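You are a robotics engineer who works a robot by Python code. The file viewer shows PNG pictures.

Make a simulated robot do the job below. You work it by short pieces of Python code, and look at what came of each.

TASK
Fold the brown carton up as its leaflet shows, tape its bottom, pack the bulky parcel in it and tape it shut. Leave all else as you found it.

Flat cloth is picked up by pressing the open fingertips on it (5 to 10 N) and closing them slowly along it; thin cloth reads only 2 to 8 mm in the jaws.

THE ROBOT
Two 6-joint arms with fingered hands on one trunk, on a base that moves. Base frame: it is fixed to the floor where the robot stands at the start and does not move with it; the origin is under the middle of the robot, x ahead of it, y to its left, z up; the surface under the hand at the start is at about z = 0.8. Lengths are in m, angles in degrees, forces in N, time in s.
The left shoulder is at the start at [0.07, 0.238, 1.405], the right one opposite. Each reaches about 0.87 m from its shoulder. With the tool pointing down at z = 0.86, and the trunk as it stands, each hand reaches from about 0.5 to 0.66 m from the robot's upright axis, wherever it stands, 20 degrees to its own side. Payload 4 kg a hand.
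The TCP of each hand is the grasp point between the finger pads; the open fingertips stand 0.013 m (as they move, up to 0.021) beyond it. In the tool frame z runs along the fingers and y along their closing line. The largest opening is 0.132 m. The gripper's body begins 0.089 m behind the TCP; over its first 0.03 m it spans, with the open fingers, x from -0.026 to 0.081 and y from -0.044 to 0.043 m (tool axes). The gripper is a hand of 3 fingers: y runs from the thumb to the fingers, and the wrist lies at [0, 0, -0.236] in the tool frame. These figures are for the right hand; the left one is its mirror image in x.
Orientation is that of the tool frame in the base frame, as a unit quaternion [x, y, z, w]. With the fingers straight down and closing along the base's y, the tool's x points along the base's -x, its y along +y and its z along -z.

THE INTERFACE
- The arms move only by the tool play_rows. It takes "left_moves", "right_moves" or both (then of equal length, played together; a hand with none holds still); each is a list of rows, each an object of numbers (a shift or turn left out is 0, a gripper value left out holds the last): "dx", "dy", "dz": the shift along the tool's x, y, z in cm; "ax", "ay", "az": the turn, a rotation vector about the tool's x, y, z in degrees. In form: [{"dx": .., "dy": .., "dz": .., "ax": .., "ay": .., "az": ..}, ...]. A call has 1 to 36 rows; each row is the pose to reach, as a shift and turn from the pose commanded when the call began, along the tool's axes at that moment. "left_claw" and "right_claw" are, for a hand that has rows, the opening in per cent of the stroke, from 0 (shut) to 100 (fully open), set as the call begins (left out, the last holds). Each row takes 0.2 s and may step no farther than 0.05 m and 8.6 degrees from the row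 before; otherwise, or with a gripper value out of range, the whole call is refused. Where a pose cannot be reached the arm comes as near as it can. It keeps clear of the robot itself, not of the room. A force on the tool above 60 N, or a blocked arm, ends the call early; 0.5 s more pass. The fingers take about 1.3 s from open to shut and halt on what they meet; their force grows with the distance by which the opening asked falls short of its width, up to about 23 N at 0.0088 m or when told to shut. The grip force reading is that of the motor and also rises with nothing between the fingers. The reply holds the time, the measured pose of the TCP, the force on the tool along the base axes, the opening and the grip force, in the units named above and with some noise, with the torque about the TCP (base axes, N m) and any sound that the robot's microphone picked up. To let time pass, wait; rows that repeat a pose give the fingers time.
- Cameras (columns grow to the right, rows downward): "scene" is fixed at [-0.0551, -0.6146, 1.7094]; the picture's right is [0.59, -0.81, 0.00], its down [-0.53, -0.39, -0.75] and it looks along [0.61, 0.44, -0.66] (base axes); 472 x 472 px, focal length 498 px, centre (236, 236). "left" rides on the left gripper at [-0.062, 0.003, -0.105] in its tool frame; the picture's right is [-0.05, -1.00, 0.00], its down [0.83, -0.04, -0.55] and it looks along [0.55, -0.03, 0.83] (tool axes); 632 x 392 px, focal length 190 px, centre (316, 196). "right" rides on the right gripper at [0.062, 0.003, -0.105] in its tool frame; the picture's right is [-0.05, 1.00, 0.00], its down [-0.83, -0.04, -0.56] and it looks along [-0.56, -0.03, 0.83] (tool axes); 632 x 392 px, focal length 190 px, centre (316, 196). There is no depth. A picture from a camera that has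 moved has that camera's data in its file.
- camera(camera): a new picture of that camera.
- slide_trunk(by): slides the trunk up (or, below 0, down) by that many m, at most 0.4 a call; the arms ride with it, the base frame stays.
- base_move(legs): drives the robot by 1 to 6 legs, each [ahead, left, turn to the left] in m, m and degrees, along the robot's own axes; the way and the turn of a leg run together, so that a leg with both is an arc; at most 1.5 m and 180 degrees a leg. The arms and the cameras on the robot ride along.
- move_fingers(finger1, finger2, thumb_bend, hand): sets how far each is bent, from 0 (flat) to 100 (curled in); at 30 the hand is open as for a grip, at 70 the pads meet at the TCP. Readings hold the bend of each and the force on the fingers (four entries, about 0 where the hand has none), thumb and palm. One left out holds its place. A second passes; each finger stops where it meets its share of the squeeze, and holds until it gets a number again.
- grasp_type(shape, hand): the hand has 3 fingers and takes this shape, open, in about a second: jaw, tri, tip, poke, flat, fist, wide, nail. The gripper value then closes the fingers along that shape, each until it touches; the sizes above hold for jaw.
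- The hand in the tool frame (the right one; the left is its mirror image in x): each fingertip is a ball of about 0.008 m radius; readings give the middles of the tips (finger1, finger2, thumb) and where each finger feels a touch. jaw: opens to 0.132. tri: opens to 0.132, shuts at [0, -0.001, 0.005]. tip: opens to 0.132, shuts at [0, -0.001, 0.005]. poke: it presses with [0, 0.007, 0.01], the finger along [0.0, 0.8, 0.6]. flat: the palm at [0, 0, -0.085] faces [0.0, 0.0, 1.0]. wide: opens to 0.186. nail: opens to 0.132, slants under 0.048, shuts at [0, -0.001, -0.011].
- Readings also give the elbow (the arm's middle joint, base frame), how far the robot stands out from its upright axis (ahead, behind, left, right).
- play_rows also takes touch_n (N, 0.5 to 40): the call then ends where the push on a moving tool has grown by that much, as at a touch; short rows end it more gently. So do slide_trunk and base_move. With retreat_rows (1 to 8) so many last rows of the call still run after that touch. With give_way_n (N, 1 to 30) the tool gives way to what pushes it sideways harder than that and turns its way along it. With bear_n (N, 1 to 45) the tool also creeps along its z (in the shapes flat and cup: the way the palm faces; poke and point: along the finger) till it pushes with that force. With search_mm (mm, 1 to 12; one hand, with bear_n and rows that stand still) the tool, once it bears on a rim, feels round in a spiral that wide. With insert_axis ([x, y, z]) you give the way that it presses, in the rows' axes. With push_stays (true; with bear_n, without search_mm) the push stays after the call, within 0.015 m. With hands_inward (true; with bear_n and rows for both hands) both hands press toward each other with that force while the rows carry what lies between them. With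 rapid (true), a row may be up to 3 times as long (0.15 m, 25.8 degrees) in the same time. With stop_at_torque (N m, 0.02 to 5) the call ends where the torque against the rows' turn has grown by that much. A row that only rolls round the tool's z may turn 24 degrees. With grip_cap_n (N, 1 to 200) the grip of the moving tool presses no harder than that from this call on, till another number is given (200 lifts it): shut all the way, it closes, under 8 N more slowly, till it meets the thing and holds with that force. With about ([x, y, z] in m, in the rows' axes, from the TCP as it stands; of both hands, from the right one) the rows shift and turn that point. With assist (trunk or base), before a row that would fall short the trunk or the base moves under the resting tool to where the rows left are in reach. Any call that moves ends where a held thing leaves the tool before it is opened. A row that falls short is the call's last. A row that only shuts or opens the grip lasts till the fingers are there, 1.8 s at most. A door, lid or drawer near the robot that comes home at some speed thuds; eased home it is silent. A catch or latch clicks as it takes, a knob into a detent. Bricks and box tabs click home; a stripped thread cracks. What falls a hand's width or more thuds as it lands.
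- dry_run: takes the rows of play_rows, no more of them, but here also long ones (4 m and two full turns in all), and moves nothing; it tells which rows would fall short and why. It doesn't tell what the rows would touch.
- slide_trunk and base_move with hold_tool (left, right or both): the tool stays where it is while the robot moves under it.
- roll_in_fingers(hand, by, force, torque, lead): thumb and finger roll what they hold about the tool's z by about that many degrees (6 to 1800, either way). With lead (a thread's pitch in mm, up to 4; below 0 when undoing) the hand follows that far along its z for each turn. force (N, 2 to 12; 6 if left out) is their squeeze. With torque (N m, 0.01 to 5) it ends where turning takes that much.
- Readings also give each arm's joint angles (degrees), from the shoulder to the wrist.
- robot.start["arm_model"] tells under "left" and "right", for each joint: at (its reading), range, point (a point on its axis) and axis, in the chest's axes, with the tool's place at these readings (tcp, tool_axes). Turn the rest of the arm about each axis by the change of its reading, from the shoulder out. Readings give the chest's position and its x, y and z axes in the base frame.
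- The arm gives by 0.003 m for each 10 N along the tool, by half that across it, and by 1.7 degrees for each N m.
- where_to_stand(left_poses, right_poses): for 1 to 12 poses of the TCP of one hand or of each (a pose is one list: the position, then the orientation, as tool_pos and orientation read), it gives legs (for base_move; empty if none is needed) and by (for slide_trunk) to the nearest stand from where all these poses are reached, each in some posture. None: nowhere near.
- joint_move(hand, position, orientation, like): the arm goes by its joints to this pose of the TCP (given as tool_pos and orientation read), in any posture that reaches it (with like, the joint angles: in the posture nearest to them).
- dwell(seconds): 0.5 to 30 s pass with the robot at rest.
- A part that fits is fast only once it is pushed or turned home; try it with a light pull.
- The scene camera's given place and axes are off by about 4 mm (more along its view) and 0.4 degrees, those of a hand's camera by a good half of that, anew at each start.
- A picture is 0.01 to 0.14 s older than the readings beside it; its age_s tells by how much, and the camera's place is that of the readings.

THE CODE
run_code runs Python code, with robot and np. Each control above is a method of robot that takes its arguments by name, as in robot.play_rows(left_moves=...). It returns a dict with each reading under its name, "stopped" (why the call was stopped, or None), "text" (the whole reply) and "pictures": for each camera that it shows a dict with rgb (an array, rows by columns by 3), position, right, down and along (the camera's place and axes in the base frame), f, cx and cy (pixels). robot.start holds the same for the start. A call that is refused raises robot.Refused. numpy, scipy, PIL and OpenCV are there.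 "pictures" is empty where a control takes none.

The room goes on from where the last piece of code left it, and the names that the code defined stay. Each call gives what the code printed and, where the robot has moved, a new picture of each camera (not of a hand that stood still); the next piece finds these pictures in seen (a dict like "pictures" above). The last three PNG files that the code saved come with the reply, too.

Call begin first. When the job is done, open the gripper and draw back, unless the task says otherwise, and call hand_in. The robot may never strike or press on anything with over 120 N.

Request:
begin()

```text
The code runs in /workdir/runs/start0.
t: 0.0
left_tool_pos: [0.6148, 0.087, 1.0495]
left_orientation: [0.0, 1.0, 0.0, 0.0]
left_contact_force: [-0.4, 0.9, -0.3]
left_moment: [-0.02, 0.02, -0.03]
left_finger_gap: 0.1316
left_grasp_force: 0.1
left_shape: jaw
left_bend: [30.0, 30.0, 30.0]
left_finger forces: [0.0, 0.0, 0.0, 0.0, 0.0, 0.1]
left_fingertips: [[-0.0127, 0.0743, 0.0053], [0.0121, 0.0741, 0.0043], [0.0004, -0.0751, 0.0041]]
left_joint angles: [45.5, -17.8, 0.0, 62.8, -13.1, -109.1, 98.5]
left_elbow: [0.309, 0.1403, 1.2118]
right_tool_pos: [0.4158, -0.2781, 0.9583]
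right_orientation: [0.0, 1.0, 0.001, -0.001]
right_contact_force: [0.6, -0.7, -0.4]
right_moment: [-0.01, 0.03, 0.0]
right_finger_gap: 0.132
right_grasp_force: 0.1
right_shape: jaw
right_bend: [30.0, 30.0, 30.0]
right_finger forces: [0.0, 0.0, 0.1, 0.1, 0.0, 0.0]
right_fingertips: [[0.0127, 0.0751, 0.0052], [-0.0124, 0.0744, 0.0054], [-0.0004, -0.0747, 0.0037]]
right_joint angles: [2.6, 10.2, 0.0, 112.4, 11.2, -114.6, -85.8]
right_elbow: [0.115, -0.2939, 1.0924]
trunk travel left (down, up): [-0.851, 0.089]
robot x, y, heading: [-0.0027, -0.001, 0.2]
stands out: [0.702, 0.235, 0.306, 0.364]
chest position: [0.0042, -0.001, 1.4048]
chest axes: [[1.0, 0.0, -0.0026], [0.0, 1.0, 0.0006], [0.0026, -0.0006, 1.0]]
at 0 s; pictures: scene, right, left
```

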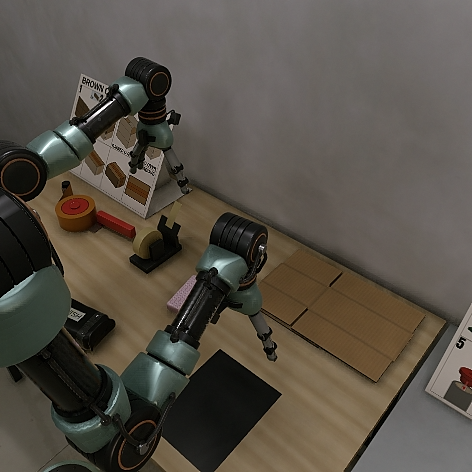

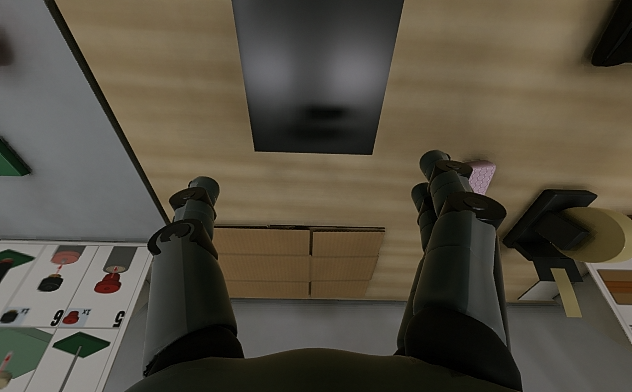

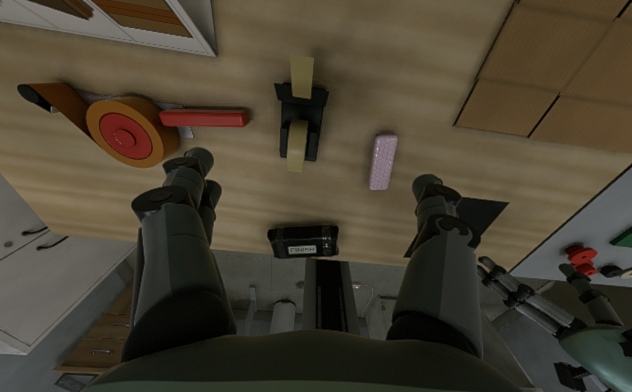

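```python
import numpy as np, cv2, json
from PIL import Image
from scipy.spatial.transform import Rotation as R
S=robot.start
print([k for k in S.keys()])
print(S['arm_model'])
for k,p in S['pictures'].items():
    print(k,{kk:(vv if kk!='rgb' else vv.shape) for kk,vv in p.items()})
def up(p,name,box=None,s=3):
    a=p['rgb'] if isinstance(p,dict) else p
    if box: a=a[box[1]:box[3],box[0]:box[2]]
    a=cv2.resize(a,None,fx=s,fy=s,interpolation=cv2.INTER_CUBIC)
    Image.fromarray(a).save(name)
up(S['pictures']['scene'],'a.png',s=2.5)
up(S['pictures']['left'],'b.png',s=2.2)
```

```text
['stopped', 'text', 't', 'left_tool_pos', 'left_orientation', 'left_contact_force', 'left_moment', 'left_finger_gap', 'left_grasp_force', 'left_shape', 'left_bend', 'left_finger forces', 'left_fingertips', 'left_joint angles', 'left_elbow', 'right_tool_pos', 'right_orientation', 'right_contact_force', 'right_moment', 'right_finger_gap', 'right_grasp_force', 'right_shape', 'right_bend', 'right_finger forces', 'right_fingertips', 'right_joint angles', 'right_elbow', 'trunk travel left (down, up)', 'robot x, y, heading', 'stands out', 'chest position', 'chest axes', 'pictures', 'arm_model']
{'left': {'at': [45.46, -17.8, 0.0, 62.77, -13.13, -109.07, 98.53], 'range': [[-66.0, 170.0], [-23.0, 147.0], [0.0, 0.0], [2.0, 144.0], [-164.0, 164.0], [-115.0, 115.0], [-172.0, 172.0]], 'point': [[0.0663, 0.1688, 0.0005], [0.0663, 0.2386, 0.0005], [0.1317, 0.2091, -0.0636], [0.3053, 0.1405, -0.1916], [0.4081, 0.1182, -0.1857], [0.6083, 0.0882, -0.1147], [0.6085, 0.0882, -0.1697]], 'axis': [[0.0, -1.0, 0.0006], [0.6995, 0.0005, 0.7147], [0.0, 0.0, 0.0], [-0.2185, -0.952, 0.2145], [-0.9333, 0.1397, -0.3308], [-0.1481, -0.989, 0.0001], [-0.0043, 0.0007, 1.0]], 'slides': [False, False, False, False, False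, False, False], 'tcp': [0.6093, 0.0881, -0.3511], 'tool_axes': [[-1.0, -0.0003, -0.0043], [-0.0003, 1.0, -0.0007], [0.0043, -0.0007, -1.0]]}, 'right': {'at': [2.58, 10.16, 0.0, 112.44, 11.18, -114.55, -85.75], 'range': [[-66.0, 170.0], [-23.0, 147.0], [0.0, 0.0], [2.0, 144.0], [-164.0, 164.0], [-115.0, 115.0], [-172.0, 172.0]], 'point': [[0.0663, -0.167, 0.0007], [0.0663, -0.2368, 0.0008], [0.0708, -0.2538, -0.0938], [0.1112, -0.2935, -0.3129], [0.2153, -0.2916, -0.2972], [0.4095, -0.2771, -0.2073], [0.4097, -0.2771, -0.2623]], 'axis': [[0.0, -1.0, 0.0006], [-0.9989, 0.0, -0.0477], [0.0, 0.0, 0.0], [-0.0084, -0.9842, 0.1769], [0.9053, 0.0676, 0.4194], [0.0741, -0.9973, 0.0009], [0.0043, -0.0006, -1.0]], 'slides': [False, False, False, False, False, False, False], 'tcp': [0.4105, -0.2772, -0.4436], 'tool_axes': [[-1.0, 0.0, -0.0043], [0.0, 1.0, -0.0006], [0.0043, -0.0006, -1.0]]}}
scene {'position': array([-0.0551, -0.6146,  1.7094]), 'right': array([ 0.5855, -0.8107,  0.    ]), 'down': array([-0.5337, -0.3854, -0.7528]), 'along': array([ 0.6102,  0.4408, -0.6583]), 'f': 497.9, 'cx': 236.0, 'cy': 236.0, 'age_s': 0.031, 'rgb': (472, 472, 3)}
right {'position': array([ 0.3542, -0.2753,  1.0617]), 'right': array([0.0505, 0.9988, 0.001 ]), 'down': array([ 0.8314, -0.0426,  0.5539]), 'along': array([ 0.5533, -0.0271, -0.8326]), 'f': 189.6, 'cx': 316.0, 'cy': 196.0, 'age_s': 0.033, 'rgb': (392, 632, 3)}
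left {'position': array([0.677 , 0.0899, 1.155 ]), 'right': array([ 0.0514, -0.9986, -0.0013]), 'down': array([-0.8312, -0.0436,  0.5543]), 'along': array([-0.5536, -0.0274, -0.8324]), 'f': 189.6, 'cx': 316.0, 'cy': 196.0, 'age_s': 0.043, 'rgb': (392, 632, 3)}
at 0 s; pictures: a.png, b.png
```

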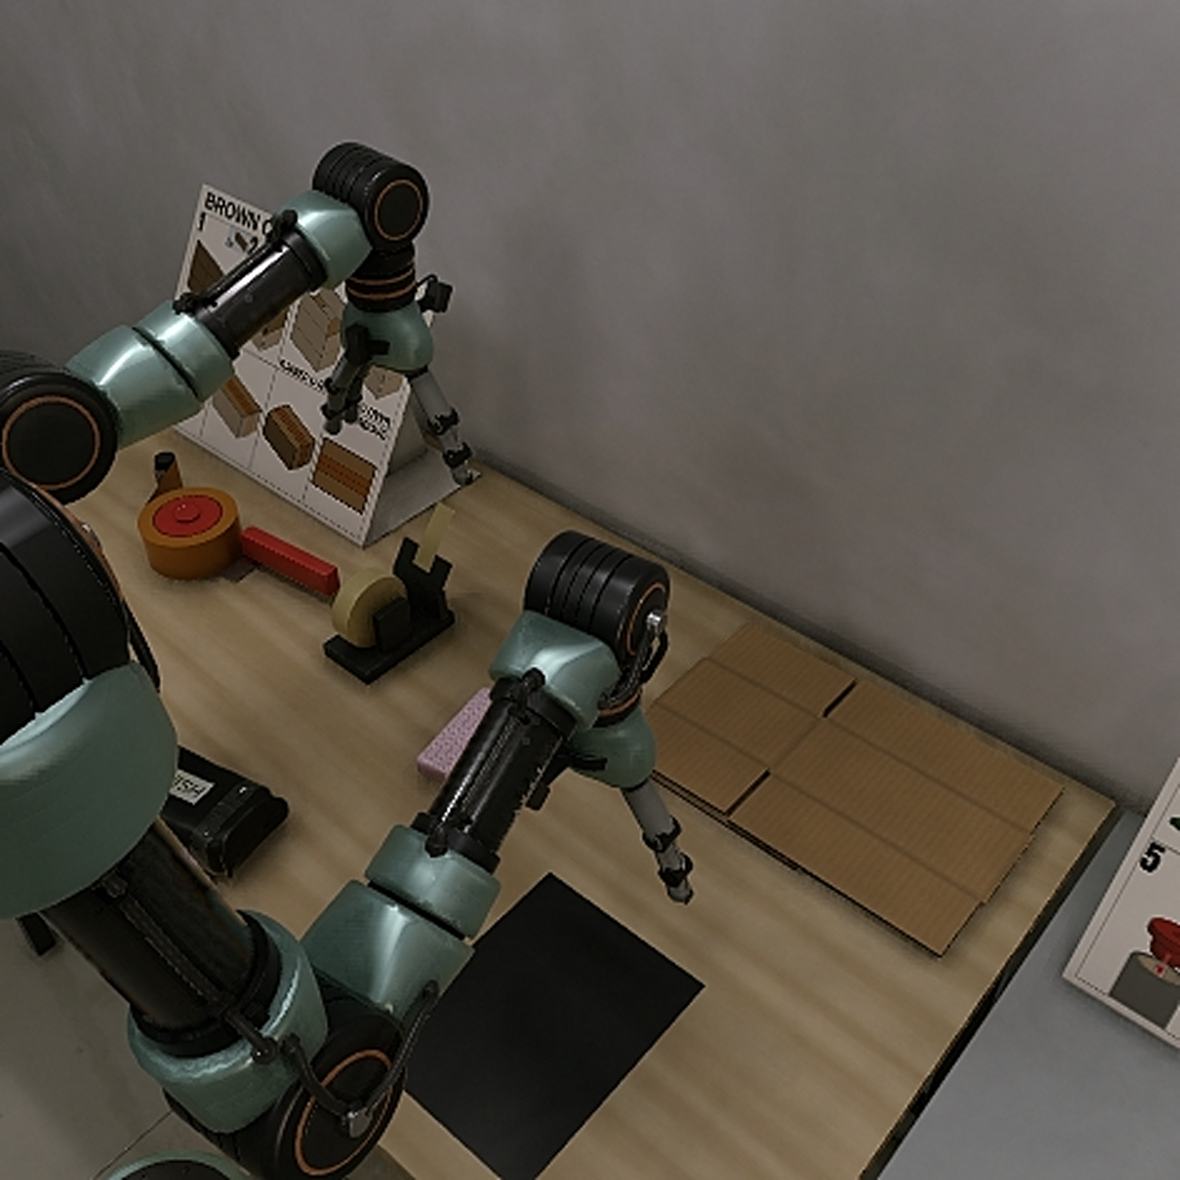

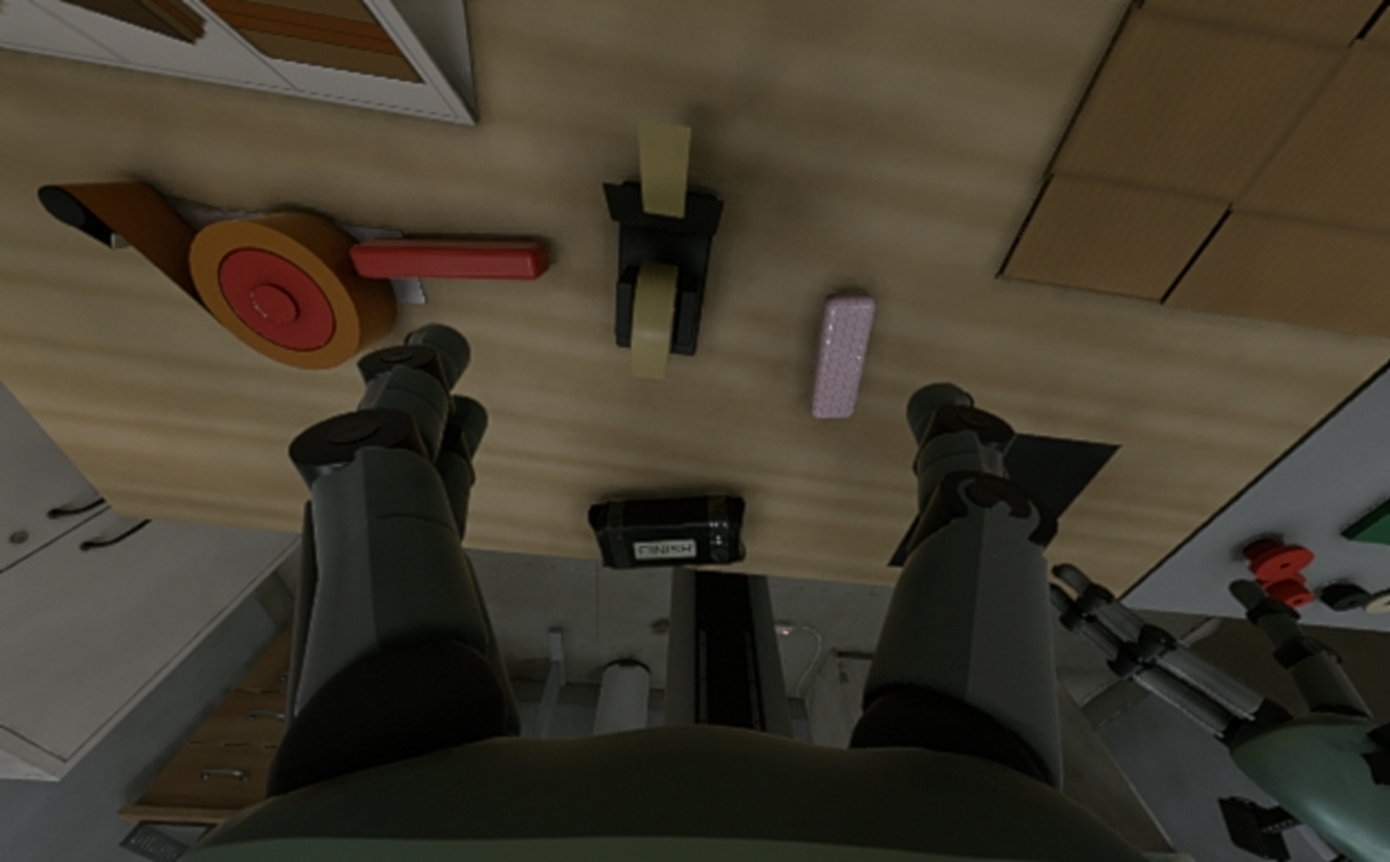

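```python
import time
np.set_printoptions(precision=4,suppress=True,linewidth=160)
ST={k:v for k,v in S.items()}
PICS=dict(S['pictures'])
def upd(r):
    for k,v in r.items():
        if k!='pictures': ST[k]=v
    for k,p in r.get('pictures',{}).items(): PICS[k]=p
    return r
def ray(p,u,v):
    d=p['along']+p['right']*(u-p['cx'])/p['f']+p['down']*(v-p['cy'])/p['f']
    return np.array(p['position']),d/np.linalg.norm(d)
def onz(p,u,v,z=0.8):
    o,d=ray(p,u,v); return o+d*(z-o[2])/d[2]
def onplane(p,u,v,n,pt):
    o,d=ray(p,u,v); n=np.array(n,float); return o+d*((np.array(pt)-o)@n)/(d@n)
def proj(p,X):
    X=np.array(X,float)-p['position']
    z=X@p['along']
    return np.stack([p['cx']+p['f']*(X@p['right'])/z,p['cy']+p['f']*(X@p['down'])/z],-1)
def tri(*obs):
    A=np.zeros((3,3));b=np.zeros(3)
    for p,u,v in obs:
        o,d=ray(p,u,v);M=np.eye(3)-np.outer(d,d);A+=M;b+=M@o
    X=np.linalg.solve(A,b)
    return X,[float(np.round(np.linalg.norm(proj(p,X)-[u,v]),1)) for p,u,v in obs]
sc=S['pictures']['scene'];lf=S['pictures']['left'];rt=S['pictures']['right']
for n,(u,v) in dict(c_nl=(1000/2.2,275/2.2),leaf_r=(473/2.2,123/2.2),mat=(1118/2.2,445/2.2)).items(): print(n,onz(lf,u,v))
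for n,(u,v) in dict(c_fl=(750,622),c_fr=(1063,788),c_nr=(940,953),slotn=(730,812),slotn2=(768,772),slotf=(826,714),slotf2=(857,683),leaf_r=(363,545),mat1=(550,873),mat2=(704,986),tabfr=(1115,803),gunh=(335,580),gunroll=(188,512),pink=(430,775),blk=(220,860)).items(): print(n,onz(sc,u/2.5,v/2.5))
print(tri((sc,550/2.5,873/2.5),(rt,372,155),(lf,1118/2.2,445/2.2)))
print(tri((sc,704/2.5,986/2.5),(rt,254,151)))
print(tri((sc,363/2.5,545/2.5),(lf,473/2.2,123/2.2)))
print(tri((sc,730/2.5,812/2.5),(lf,1165/2.2,298/2.2),(rt,311,230)))
```

```text
c_nl [ 0.6072 -0.1627  0.8   ]
leaf_r [0.6865 0.2434 0.8   ]
mat [ 0.4467 -0.3633  0.8   ]
c_fl [ 0.8464 -0.1762  0.8   ]
c_fr [ 0.8189 -0.5311  0.8   ]
c_nr [ 0.5864 -0.5105  0.8   ]
slotn [ 0.6114 -0.2923  0.8   ]
slotn2 [ 0.6738 -0.2968  0.8   ]
slotf [ 0.7734 -0.3062  0.8   ]
slotf2 [ 0.8306 -0.3116  0.8   ]
leaf_r [0.6981 0.2537 0.8   ]
mat1 [ 0.4603 -0.1988  0.8   ]
mat2 [ 0.4453 -0.3675  0.8   ]
tabfr [ 0.8297 -0.5766  0.8   ]
gunh [0.6344 0.2359 0.8   ]
gunroll [0.6213 0.4669 0.8   ]
pink [ 0.4829 -0.0387  0.8   ]
blk [0.2995 0.0475 0.8   ]
(array([ 0.4531, -0.2362,  0.8652]), [14.0, 24.1, 35.6])
(array([ 0.4453, -0.3679,  0.8011]), [0.2, 0.4])
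(array([0.6855, 0.2377, 0.8155]), [0.3, 0.7])
(array([ 0.599 , -0.2968,  0.8109]), [1.6, 0.4, 2.0])
at 0 s; pictures: none, as the robot has not moved
```

```python
from scipy.optimize import least_squares
AM=S['arm_model']
IDX=[0,1,3,4,5,6]
def fk_chest(hand,q,full=False):
    m=AM[hand]; Rm=np.eye(3); t=np.zeros(3); pts=[]
    for i in range(7):
        p=np.array(m['point'][i]); pts.append(Rm@p+t)
        a=np.array(m['axis'][i],float)
        if np.linalg.norm(a)<1e-6: continue
        a=a/np.linalg.norm(a)
        th=np.radians(q[i]-m['at'][i])
        K=np.array([[0,-a[2],a[1]],[a[2],0,-a[0]],[-a[1],a[0],0]])
        Ri=np.eye(3)+np.sin(th)*K+(1-np.cos(th))*K@K
        t=Rm@(p-Ri@p)+t; Rm=Rm@Ri
    T=Rm@np.array(m['tcp'])+t; O=Rm@np.array(m['tool_axes']).T
    return (T,O,pts) if full else (T,O)
def chest():
    return np.array(ST['chest position']),np.array(ST['chest axes']).T
def fk(hand,q,ch=None,full=False):
    c,A=ch if ch is not None else chest()
    T,O,pts=fk_chest(hand,q,True)
    if full: return c+A@T,A@O,[c+A@p for p in pts]
    return c+A@T,A@O
def ik(hand,pos,Rm,q0=None,ch=None):
    m=AM[hand]; q0=np.array(ST[hand+'_joint angles'] if q0 is None else q0,float)
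    lo=np.array([m['range'][i][0] for i in IDX]);hi=np.array([m['range'][i][1] for i in IDX])
    def f(x):
        q=np.zeros(7);q[IDX]=x
        T,O=fk(hand,q,ch)
        return np.r_[(T-pos)*100,R.from_matrix(O@Rm.T).as_rotvec()*30]
    s=least_squares(f,np.clip(q0[IDX],lo+.01,hi-.01),bounds=(lo,hi),max_nfev=60,x_scale=30)
    q=np.zeros(7);q[IDX]=s.x
    return q,float(np.linalg.norm(s.fun))
def ikall(hand,pos,Rm,ch=None,n=12):
    m=AM[hand];out=[]
    rng=np.random.default_rng(0)
    for k in range(n):
        q0=None if k==0 else np.array([rng.uniform(*r) for r in m['range']])
        q,e=ik(hand,np.array(pos),Rm,q0,ch)
        if e<0.05 and not any(np.abs(q-o).max()<2 for o in out): out.append(q)
    return out
def pose(hand):
    return np.array(ST[hand+'_tool_pos']),R.from_quat(ST[hand+'_orientation']).as_matrix()
def ori(z,y):
    z=np.array(z,float);z/=np.linalg.norm(z);y=np.array(y,float);y=y-z*(y@z);y/=np.linalg.norm(y)
    return np.c_[np.cross(y,z),y,z]
def Rz(a): return R.from_euler('z',a,degrees=True).as_matrix()
def Ry(a): return R.from_euler('y',a,degrees=True).as_matrix()
def Rx(a): return R.from_euler('x',a,degrees=True).as_matrix()
DOWN=ori([0,0,-1],[0,1,0])
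def quat(Rm): return [float(x) for x in R.from_matrix(Rm).as_quat()]
for h in ['left','right']:
    print(fk(h,ST[h+'_joint angles']),pose(h))
    T,O,pts=fk_chest(h,[0,0,0,0,0,0,0],True); print('zero',T,O,np.array(pts))
```

```text
(array([0.6128, 0.0872, 1.0527]), array([[-1.    ,  0.0003,  0.0023],
       [ 0.0003,  1.    , -0.0006],
       [-0.0023, -0.0006, -1.    ]])) (array([0.6148, 0.087 , 1.0495]), array([[-1.,  0.,  0.],
       [ 0.,  1.,  0.],
       [ 0.,  0., -1.]]))
zero [ 0.0686  0.238  -0.872 ] [[-0.0001  1.      0.0027]
 [ 1.      0.0001 -0.0007]
 [-0.0007  0.0027 -1.    ]] [[ 0.0663  0.1688  0.0005]
 [ 0.0663  0.2386  0.0005]
 [ 0.0665  0.2385 -0.0957]
 [ 0.097   0.2384 -0.32  ]
 [ 0.0674  0.2383 -0.4211]
 [ 0.068   0.2381 -0.6356]
 [ 0.0681  0.2381 -0.6906]]
(array([ 0.4134, -0.2782,  0.9599]), array([[-1.    , -0.0009,  0.0005],
       [-0.0009,  1.    , -0.0004],
       [-0.0005, -0.0004, -1.    ]])) (array([ 0.4158, -0.2781,  0.9583]), array([[-1.   ,  0.   , -0.002],
       [-0.   ,  1.   ,  0.002],
       [ 0.002,  0.002, -1.   ]]))
zero [ 0.0685 -0.2374 -0.8715] [[-0.      1.      0.0027]
 [ 1.      0.     -0.0007]
 [-0.0007  0.0027 -1.    ]] [[ 0.0663 -0.167   0.0007]
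 [ 0.0663 -0.2368  0.0008]
 [ 0.0665 -0.2368 -0.0954]
 [ 0.097  -0.237  -0.3197]
 [ 0.0674 -0.2371 -0.4207]
 [ 0.0679 -0.2372 -0.6352]
 [ 0.068  -0.2372 -0.6902]]
at 0 s; pictures: none, as the robot has not moved
```

```python
from scipy.spatial.transform import Slerp
CMD={h:pose(h) for h in ['left','right']}
def est_cmd(h):
    p,O=pose(h);F=np.array(ST[h+'_contact_force']);
    if np.linalg.norm(F)<2.0: return p,O
    Ft=O.T@F; d=O@(Ft*np.array([0.00015,0.00015,0.0003]))
    return p-d,O
def resync(hs=('left','right')):
    for h in hs: CMD[h]=est_cmd(h)
def brief(hs=('left','right')):
    if ST.get('stopped'): print('STOPPED:',ST['stopped'])
    for h in hs:
        p,O=pose(h)
        print(h[0].upper(),'p',p,'z',O[:,2].round(2),'y',O[:,1].round(2),'F',ST[h+'_contact_force'],'M',ST[h+'_moment'],'gap',ST[h+'_finger_gap'],'gf',ST[h+'_grasp_force'],'q',ST[h+'_joint angles'])
def extra(r):
    known=('t:','left_','right_','trunk travel','robot x','stands out','chest ')
    for l in r['text'].split('\n'):
        if l.strip() and not l.startswith(known): print('  >>',l)
def interp(p0,O0,wps,step=0.03,astep=6.0,counts=None):
    out=[];cn=[]
    for i,(p1,O1) in enumerate(wps):
        p1=np.array(p1,float)
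        rv=R.from_matrix(O1@O0.T).as_rotvec()
        n=max(1,int(np.ceil(np.linalg.norm(p1-p0)/step-1e-6)),int(np.ceil(np.degrees(np.linalg.norm(rv))/astep-1e-6)))
        if counts is not None: n=counts[i]
        cn.append(n)
        for k in range(1,n+1):
            out.append((p0+(p1-p0)*k/n,R.from_rotvec(rv*k/n).as_matrix()@O0))
        p0,O0=p1,O1
    return out,cn
def torows(h,ps):
    p0,O0=CMD[h];rows=[]
    for p,O in ps:
        d=O0.T@(p-p0)*100;a=np.degrees(R.from_matrix(O0.T@O).as_rotvec())
        rows.append(dict(dx=float(d[0]),dy=float(d[1]),dz=float(d[2]),ax=float(a[0]),ay=float(a[1]),az=float(a[2])))
    return rows
def norm_wps(h,w):
    if isinstance(w,tuple): w=[w]
    o=[];Ol=CMD[h][1];pl=CMD[h][0]
    for p,O in w:
        if O is None:O=Ol
        if p is None:p=pl
        o.append((np.array(p,float),O));Ol=O;pl=np.array(p,float)
    return o
def plan(L,Rr,step,astep):
    W={h:norm_wps(h,w) for h,w in (('left',L),('right',Rr)) if w is not None}
    cs=[interp(*CMD[h],W[h],step,astep)[1] for h in W]
    cnt=np.max(np.array(cs),0)
    return {h:interp(*CMD[h],W[h],counts=cnt)[0] for h in W}
def go(L=None,Rr=None,step=0.03,astep=6.0,lc=None,rc=None,hold=0,quiet=False,**kw):
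    P=plan(L,Rr,step,astep)
    for h in P: P[h]+= [P[h][-1]]*hold
    n=len(next(iter(P.values())))
    for s in range(0,n,36):
        a={h+'_moves':torows(h,P[h][s:s+36]) for h in P}
        if s==0:
            if lc is not None:a['left_claw']=lc
            if rc is not None:a['right_claw']=rc
        r=upd(robot.play_rows(**a,**kw))
        extra(r)
        for h in P:
            CMD[h]=P[h][min(s+36,n)-1]
            e=est_cmd(h)
            dev=np.linalg.norm(e[0]-CMD[h][0]);ad=np.degrees(R.from_matrix(e[1]@CMD[h][1].T).magnitude())
            if r['stopped'] or any(k in kw for k in('bear_n','give_way_n')): CMD[h]=e
            elif dev>0.006 or ad>4:
                print('  !! %s off by %.4f m %.1f deg'%(h,dev,ad))
                if np.linalg.norm(ST[h+'_contact_force'])<3: CMD[h]=e
        if r['stopped']: break
    if not quiet: brief(list(P))
    return r
def dry(L=None,Rr=None,step=0.03,astep=6.0):
    P=plan(L,Rr,10,60)
    r=robot.dry_run(**{h+'_moves':torows(h,P[h]) for h in P})
    print(r['text']);return r
def check(h,wps,q0=None,start=None,ch=None,step=0.04,astep=10,verbose=True):
    w=norm_wps(h,wps);ps,_=interp(*(start or CMD[h]),w,step,astep)
    q=np.array(ST[h+'_joint angles']) if q0 is None else q0;worst=0;jm=0
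    for p,O in ps:
        qn,e=ik(h,p,O,q,ch);worst=max(worst,e);jm=max(jm,np.abs(qn-q).max());q=qn
    if verbose: print(h,'end q',q.round(0),'worst err %.2f'%worst,'max jump %.0f'%jm)
    return q,worst
def cam(c):
    r=upd(robot.camera(camera=c));return r['pictures'][c]
def jm(h,p,O,like=None):
    a=dict(hand=h,position=[float(x) for x in p],orientation=quat(O))
    if like is not None:a['like']=[float(x) for x in like]
    r=upd(robot.joint_move(**a));extra(r);resync([h]);brief([h]);return r
def trunk(by,**kw):
    r=upd(robot.slide_trunk(by=by,**kw));extra(r);resync();brief();print(ST['chest position']);return r
def base(legs,**kw):
    r=upd(robot.base_move(legs=legs,**kw));extra(r);resync();brief();print(ST['robot x, y, heading']);return r
def shape(h,s):
    r=upd(robot.grasp_type(shape=s,hand=h));extra(r);return r
def fingers(h,**kw):
    r=upd(robot.move_fingers(hand=h,**kw));extra(r);return r
def dwell(s):
    r=upd(robot.dwell(seconds=s));extra(r);return r
# left camera viewing the leaflet: camera looks along 0.55*x+0.83*z of tool
for O,p in [(ori([0.35,0,-1],[0,-1,0]),[0.50,0.40,1.0]),(ori([1,0,0.2],[0,1,0]),[0.56,0.4,1.1]),(ori([0.6,0,-0.8],[0,-1,0]),[0.55,0.40,0.98])]:
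    print('cam along',O@np.array([0.55,-0.03,0.83]),'at',p+O@np.array([-0.062,0,-0.105]))
    print(ikall('left',p,O))
```

```text
cam along [ 0.7933  0.03   -0.6017] at [0.4068 0.4    1.0786]
[array([  3.1994,  38.8714,   0.    , 106.6588,  37.1411, -87.0783, -79.6295]), array([   3.1791,   38.8975,    0.    ,  106.6815, -142.8436,   87.0676,  100.3878]), array([-57.989 , 141.125 ,   0.    , 106.6762,  50.1129, -10.3795,   2.1637])]
cam along [ 0.9217 -0.03   -0.3765] at [0.4449 0.4    1.1402]
[array([-16.4449,  31.5631,   0.    ,  97.293 ,  40.8998,  21.8436,  79.7237]), array([ -16.4383,   31.5588,    0.    ,   97.2872, -139.1055,  -21.8456, -100.2728])]
cam along [ 0.938  0.03  -0.334] at [0.4374 0.4    1.0268]
[array([ -1.5792,  35.6137,   0.    , 102.9708,  30.9678, -62.4219, -81.529 ]), array([  -1.596 ,   35.6294,    0.    ,  102.9881, -149.0301,   62.4139,   98.4852])]
at 0 s; pictures: none, as the robot has not moved
```

```python
w=[([0.52,0.25,1.08],DOWN),([0.50,0.38,1.06],ori([0.7,0,-0.7],[0,1,0])),([0.54,0.40,1.03],ori([1,0,-0.15],[0,1,0]))]
for i in range(1,4): check('left',w[:i])
dry(L=w)
print(onplane(sc,203/2.5,186/2.5,[1,0,0],[0.76,0,0]),onz(sc,175/2.5,428/2.5,0.815))
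```

```text
left end q [  25.    4.    0.   97.    5. -115.   91.] worst err 6.32 max jump 10
left end q [-19.  60.   0. 125.  29. -52. 129.] worst err 6.32 max jump 23
left end q [-21.  35.   0. 104. -48.  -9. 172.] worst err 6.32 max jump 33
left hand would fall short: row 1, 2, 3 (row 1: joint 5 at its end (1 is at the shoulder); short by 0.142 m and 0.0 degrees; another posture of the arm reaches the last pose; with assist the robot looks for a place from which the rows are in reach)
left fingertips at the last pose, as now bent (base frame): [[0.545, 0.474, 1.043], [0.542, 0.474, 1.019], [0.543, 0.325, 1.031]]
[0.76   0.494  1.1483] [0.7182 0.6005 0.815 ]
at 0 s; pictures: scene
```

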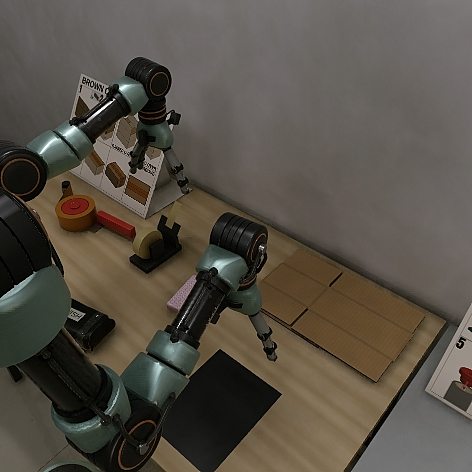

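```python
def jpath(h,q1,q0=None,n=8):
    q0=np.array(ST[h+'_joint angles']) if q0 is None else q0
    for t in np.linspace(0,1,n+1):
        T,O,pts=fk(h,q0+(q1-q0)*t,full=True);print(T.round(3),O[:,2].round(2),'wrist',pts[5].round(3),'elbow',pts[3].round(3))
p=[0.54,0.38,1.06];O=ori([1,0,-0.15],[0,1,0])
qs=ikall('left',p,O);print(qs)
jpath('left',qs[0])
```

```text
[array([-22.6338,  36.0449,   0.    , 109.7838, -45.0717, -11.6762, 169.6811]), array([-22.6374,  36.0492,   0.    , 109.7849, 134.9023,  11.6729, -10.2901])]
[0.613 0.087 1.053] [ 0. -0. -1.] wrist [0.612 0.087 1.289] elbow [0.309 0.14  1.213]
[0.633 0.178 0.999] [ 0.16  0.13 -0.98] wrist [0.594 0.149 1.23 ] elbow [0.284 0.176 1.172]
[0.636 0.273 0.967] [ 0.31  0.29 -0.91] wrist [0.563 0.205 1.181] elbow [0.249 0.213 1.139]
[0.629 0.359 0.958] [ 0.44  0.44 -0.78] wrist [0.524 0.254 1.142] elbow [0.208 0.251 1.114]
[0.615 0.425 0.97 ] [ 0.58  0.54 -0.61] wrist [0.479 0.296 1.114] elbow [0.163 0.288 1.101]
[0.601 0.461 0.996] [ 0.71  0.56 -0.43] wrist [0.433 0.33  1.098] elbow [0.116 0.325 1.099]
[0.587 0.465 1.026] [ 0.84  0.46 -0.27] wrist [0.388 0.355 1.09 ] elbow [0.071 0.361 1.108]
[0.569 0.435 1.049] [ 0.95  0.27 -0.17] wrist [0.345 0.372 1.09 ] elbow [0.031 0.395 1.127]
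[0.54 0.38 1.06] [ 0.99 -0.   -0.15] wrist [0.306 0.38  1.095] elbow [-0.002  0.426  1.155]
at 0 s; pictures: none, as the robot has not moved
```

```python
p=[0.54,0.38,1.06];O=ori([1,0,0.05],[0,1,0])
qs=ikall('left',p,O);print(qs)
jpath('left',qs[0],n=4)
jm('left',p,O,like=qs[0])
pl=cam('left');up(pl,'a.png',s=2.2)
```

```text
[array([-20.8522,  29.5994,   0.    , 101.2727,  50.4442,  14.9195,  67.9958]), array([ -20.8477,   29.5957,    0.    ,  101.2685, -129.558 ,  -14.9218, -112.0039])]
[0.613 0.087 1.053] [ 0. -0. -1.] wrist [0.612 0.087 1.289] elbow [0.309 0.14  1.213]
[0.658 0.156 0.959] [ 0.39 -0.15 -0.91] wrist [0.566 0.191 1.174] elbow [0.251 0.204 1.141]
[0.659 0.242 0.939] [ 0.74 -0.15 -0.66] wrist [0.485 0.278 1.095] elbow [0.168 0.271 1.1  ]
[0.615 0.321 0.982] [ 0.95 -0.09 -0.31] wrist [0.392 0.342 1.055] elbow [0.078 0.335 1.099]
[0.54 0.38 1.06] [ 1.   -0.    0.05] wrist [0.304 0.38  1.048] elbow [-0.001  0.396  1.134]
L p [0.5408 0.38   1.0595] z [1.   0.   0.05] y [-0.  1. -0.] F [0.0, -0.7, -0.2] M [0.0, 0.0, 0.01] gap 0.1316 gf 0.0 q [-21.0, 29.6, 0.0, 101.5, 51.0, 15.1, 67.6]
at 4 s; pictures: scene, left, a.png
```

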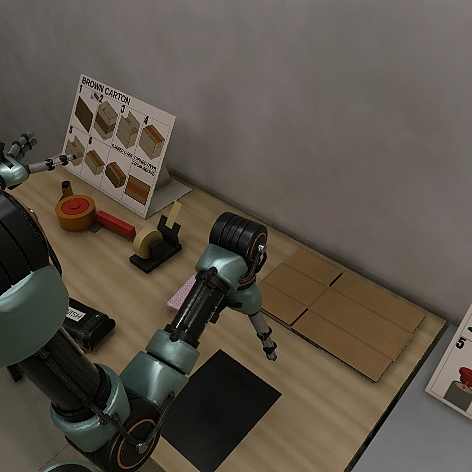

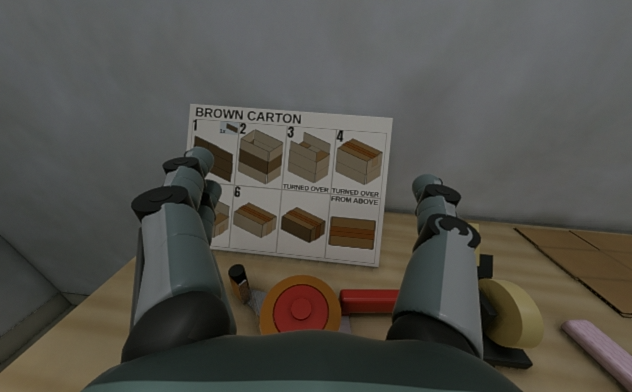

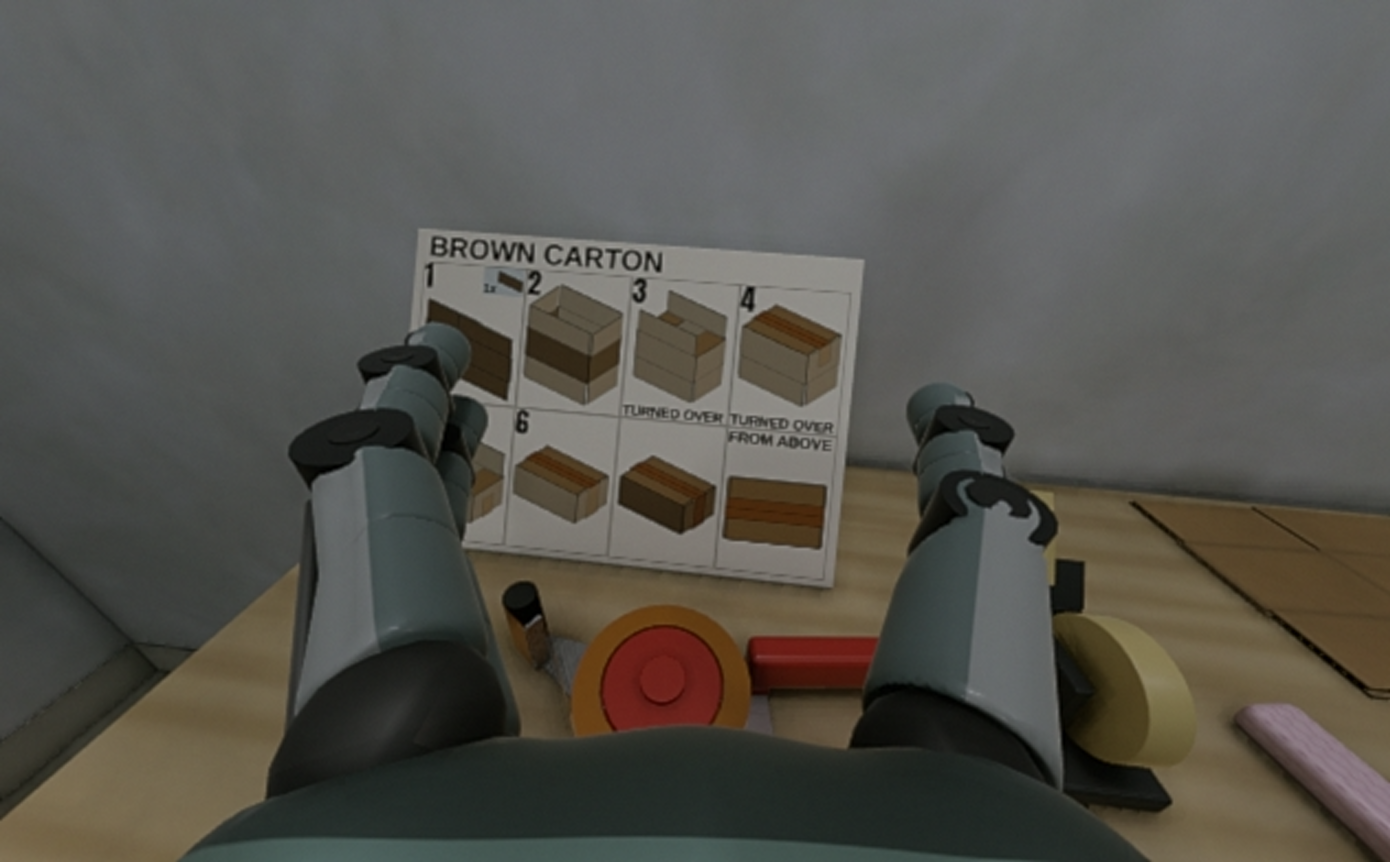

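```python
print(tri((pl,418/2.2,229/2.2),(sc,203/2.5,186/2.5)), tri((pl,833/2.2,588/2.2),(sc,363/2.5,545/2.5)))
shape('left','wide')
w=[([0.60,0.41,1.0],ori([1,0,0.1],[0,1,0])),([0.675,0.41,0.985],ori([1,0,0.1],[0,1,0]))]
check('left',w)
go(L=w)
pl2=cam('left');up(pl2,'a.png',box=(120,20,520,350),s=3.5)
```

```text
(array([0.8762, 0.649 , 1.0663]), [2.0, 1.2]) (array([0.6849, 0.2412, 0.8111]), [1.7, 1.1])
left end q [ 15.  18.   0.  49.  -5.  33. 112.] worst err 0.00 max jump 21
  >> left joints allow a turn about the tool's z of: [280.0, -60.0]
L p [0.6739 0.4111 0.9849] z [ 1.  -0.   0.1] y [0. 1. 0.] F [1.1, -0.6, 0.2] M [0.04, -0.02, 0.02] gap 0.1856 gf 0.1 q [13.1, 18.6, 0.0, 51.1, -4.5, 32.1, 112.1]
at 8 s; pictures: scene, left, a.png
```

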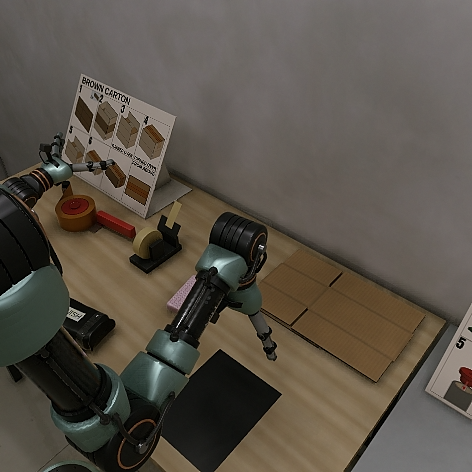

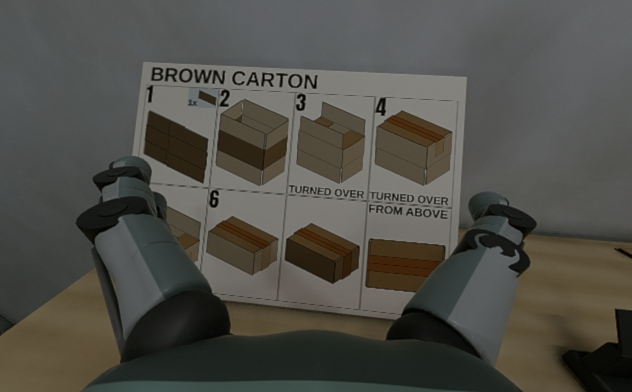

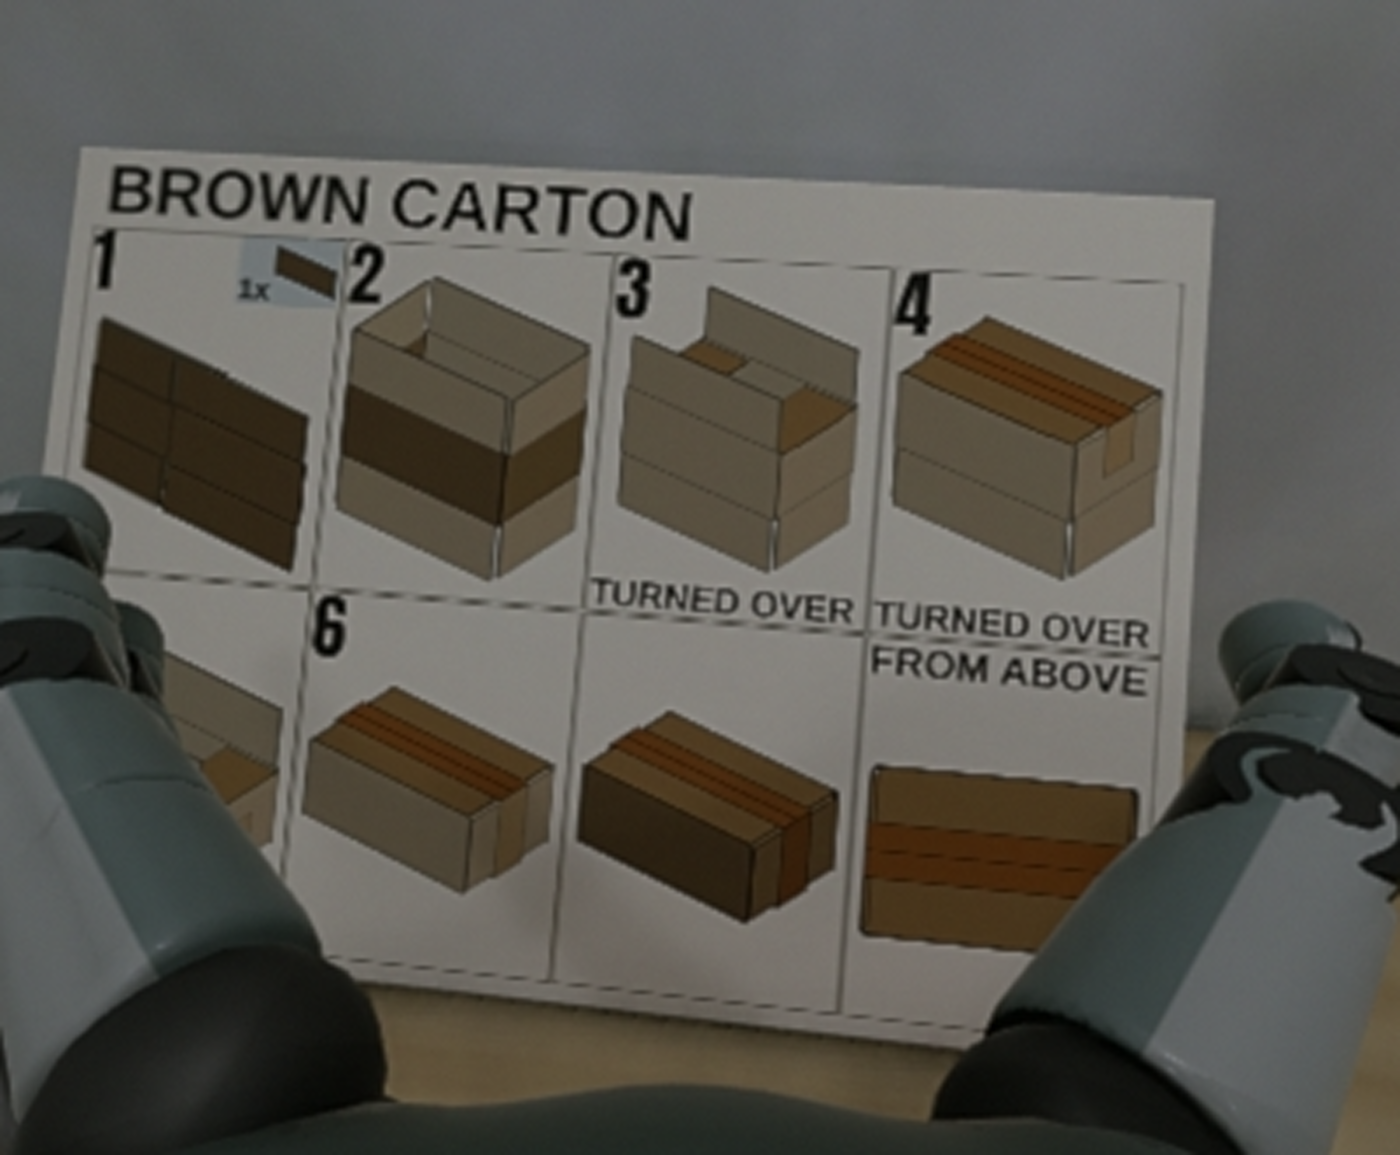

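```python
go(L=([0.675,0.50,0.98],ori([1,0,0.15],[0,1,0])))
pl3=cam('left');up(pl3,'a.png',box=(170,40,490,330),s=4)
```

```text
>> left hand out of reach, approached as far as the arm can: row 4 (row 4: the arm is stretched; short by 0.015 m and 0.0 degrees)
  >> left joints allow a turn about the tool's z of: [290.0, -50.0]
  !! left off by 0.0123 m 0.4 deg
L p [0.6756 0.4878 0.9782] z [ 0.99 -0.    0.14] y [0. 1. 0.] F [-0.1, -0.2, 0.7] M [0.01, 0.01, -0.02] gap 0.1856 gf 0.0 q [31.4, 23.2, 0.0, 13.9, -11.2, 55.1, 117.9]
at 9 s; pictures: scene, left, a.png
```

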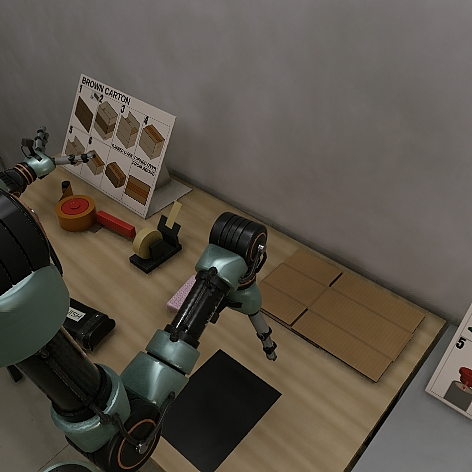

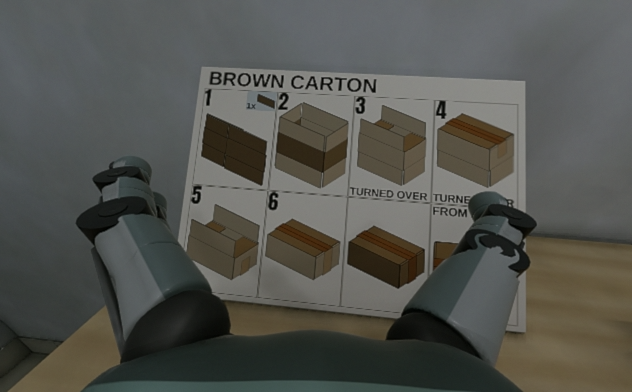

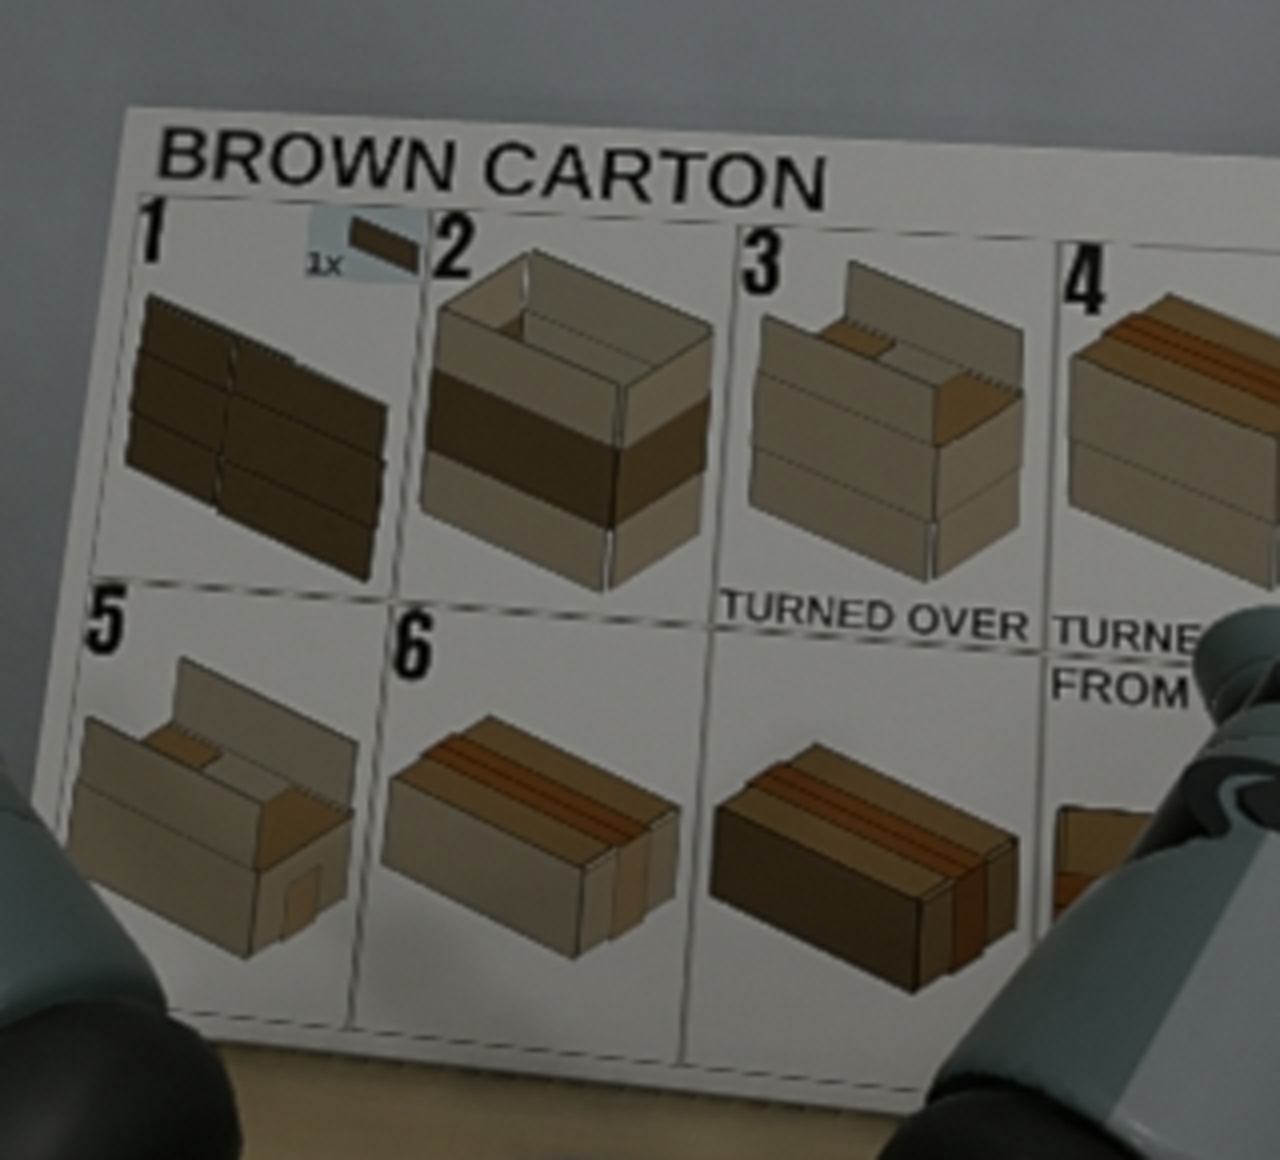

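```python
w=[([0.60,0.48,1.0],ori([1,0,0.1],[0,1,0])),([0.58,0.48,0.94],ori([1,0,-0.7],[0,1,0]))]
check('left',w)
dry(L=w)
```

```text
left end q [ -6.  34.   0.  70. -51.  12. 172.] worst err 8.02 max jump 35
left hand would fall short: row 2 (row 2: joint 6 at its end (1 is at the shoulder); short by 0.028 m and 19.0 degrees; another posture of the arm reaches the last pose; with assist the robot looks for a place from which the rows are in reach)
left fingertips at the last pose, as now bent (base frame): [[0.576, 0.58, 0.961], [0.562, 0.58, 0.941], [0.565, 0.376, 0.953]]
at 9 s; pictures: scene
```

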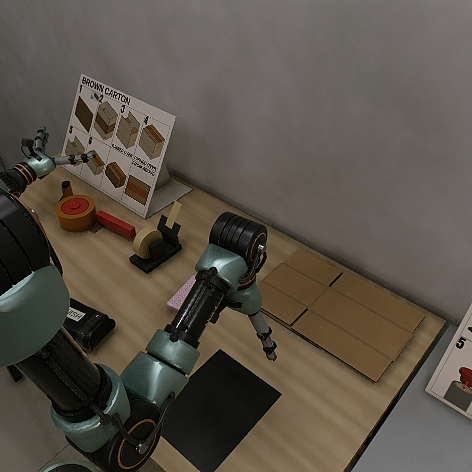

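```python
go(L=([0.56,0.46,1.04],ori([1,0,0.1],[0,1,0])))
p=[0.58,0.47,0.96];O=ori([1,0.45,-0.9],[-0.4,1,0])
qs=ikall('left',p,O);print(qs)
jpath('left',qs[0],n=6)
```

```text
>> left joints allow a turn about the tool's z of: [270.0, -70.0]
  !! left off by 0.0073 m 0.2 deg
L p [0.5558 0.458  1.0456] z [1.  0.  0.1] y [ 0.  1. -0.] F [-0.2, -0.3, -0.1] M [0.0, 0.01, 0.01] gap 0.1856 gf 0.1 q [-15.3, 36.0, 0.0, 85.8, 30.6, 24.5, 96.0]
[array([ -0.1991,  27.961 ,   0.    ,  93.3738,   1.2071, -48.4715, 123.9662])]
[0.554 0.459 1.046] [0.99 0.   0.1 ] wrist [0.318 0.459 1.022] elbow [0.028 0.428 1.146]
[0.572 0.447 1.022] [ 1.   -0.   -0.05] wrist [0.336 0.448 1.034] elbow [0.039 0.422 1.14 ]
[0.585 0.441 1.   ] [ 0.98  0.02 -0.2 ] wrist [0.353 0.437 1.047] elbow [0.049 0.416 1.135]
[0.592 0.441 0.982] [ 0.94  0.06 -0.33] wrist [0.37  0.426 1.061] elbow [0.061 0.409 1.13 ]
[0.593 0.446 0.969] [ 0.88  0.13 -0.45] wrist [0.385 0.416 1.076] elbow [0.072 0.403 1.126]
[0.589 0.457 0.961] [ 0.8   0.22 -0.56] wrist [0.4   0.405 1.093] elbow [0.084 0.396 1.123]
[0.58 0.47 0.96] [ 0.7   0.32 -0.63] wrist [0.413 0.395 1.11 ] elbow [0.097 0.39  1.12 ]
at 11 s; pictures: scene, left
```

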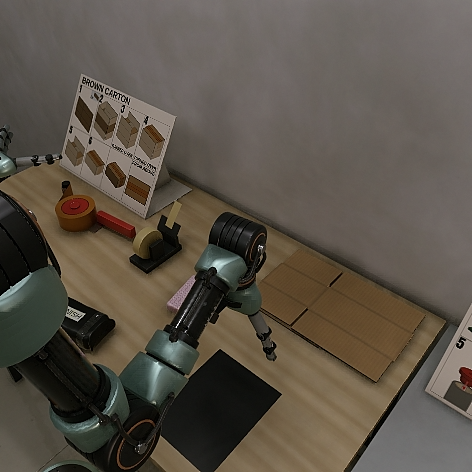

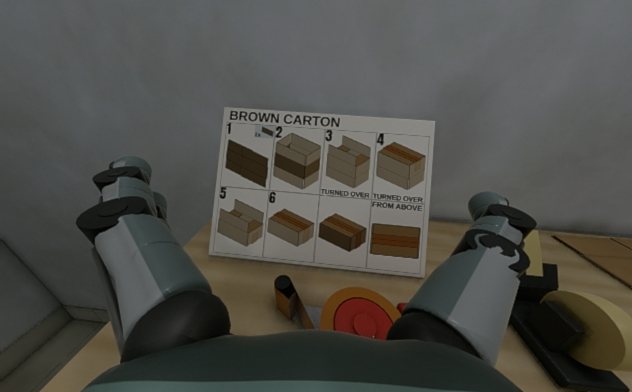

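```python
p=[0.60,0.45,0.95];O=ori([1,0.2,-0.9],[-0.2,1,0])
qs=ikall('left',p,O);print(qs)
jm('left',p,O,like=qs[0])
g1=cam('left');up(g1,'a.png',box=(100,60,560,360),s=3)
```

```text
[array([  2.6304,  29.2475,   0.    ,  88.29  ,  17.7656, -43.7207, 105.244 ]), array([   2.6181,   29.2538,    0.    ,   88.3044, -162.2392,   43.718 ,  -74.7452])]
L p [0.6008 0.4506 0.9488] z [ 0.73  0.15 -0.66] y [-0.19  0.98  0.  ] F [0.0, 0.4, -0.5] M [0.02, -0.02, -0.01] gap 0.1856 gf 0.1 q [1.9, 29.9, 0.0, 89.0, 17.9, -43.5, 105.9]
at 13 s; pictures: scene, left, a.png
```

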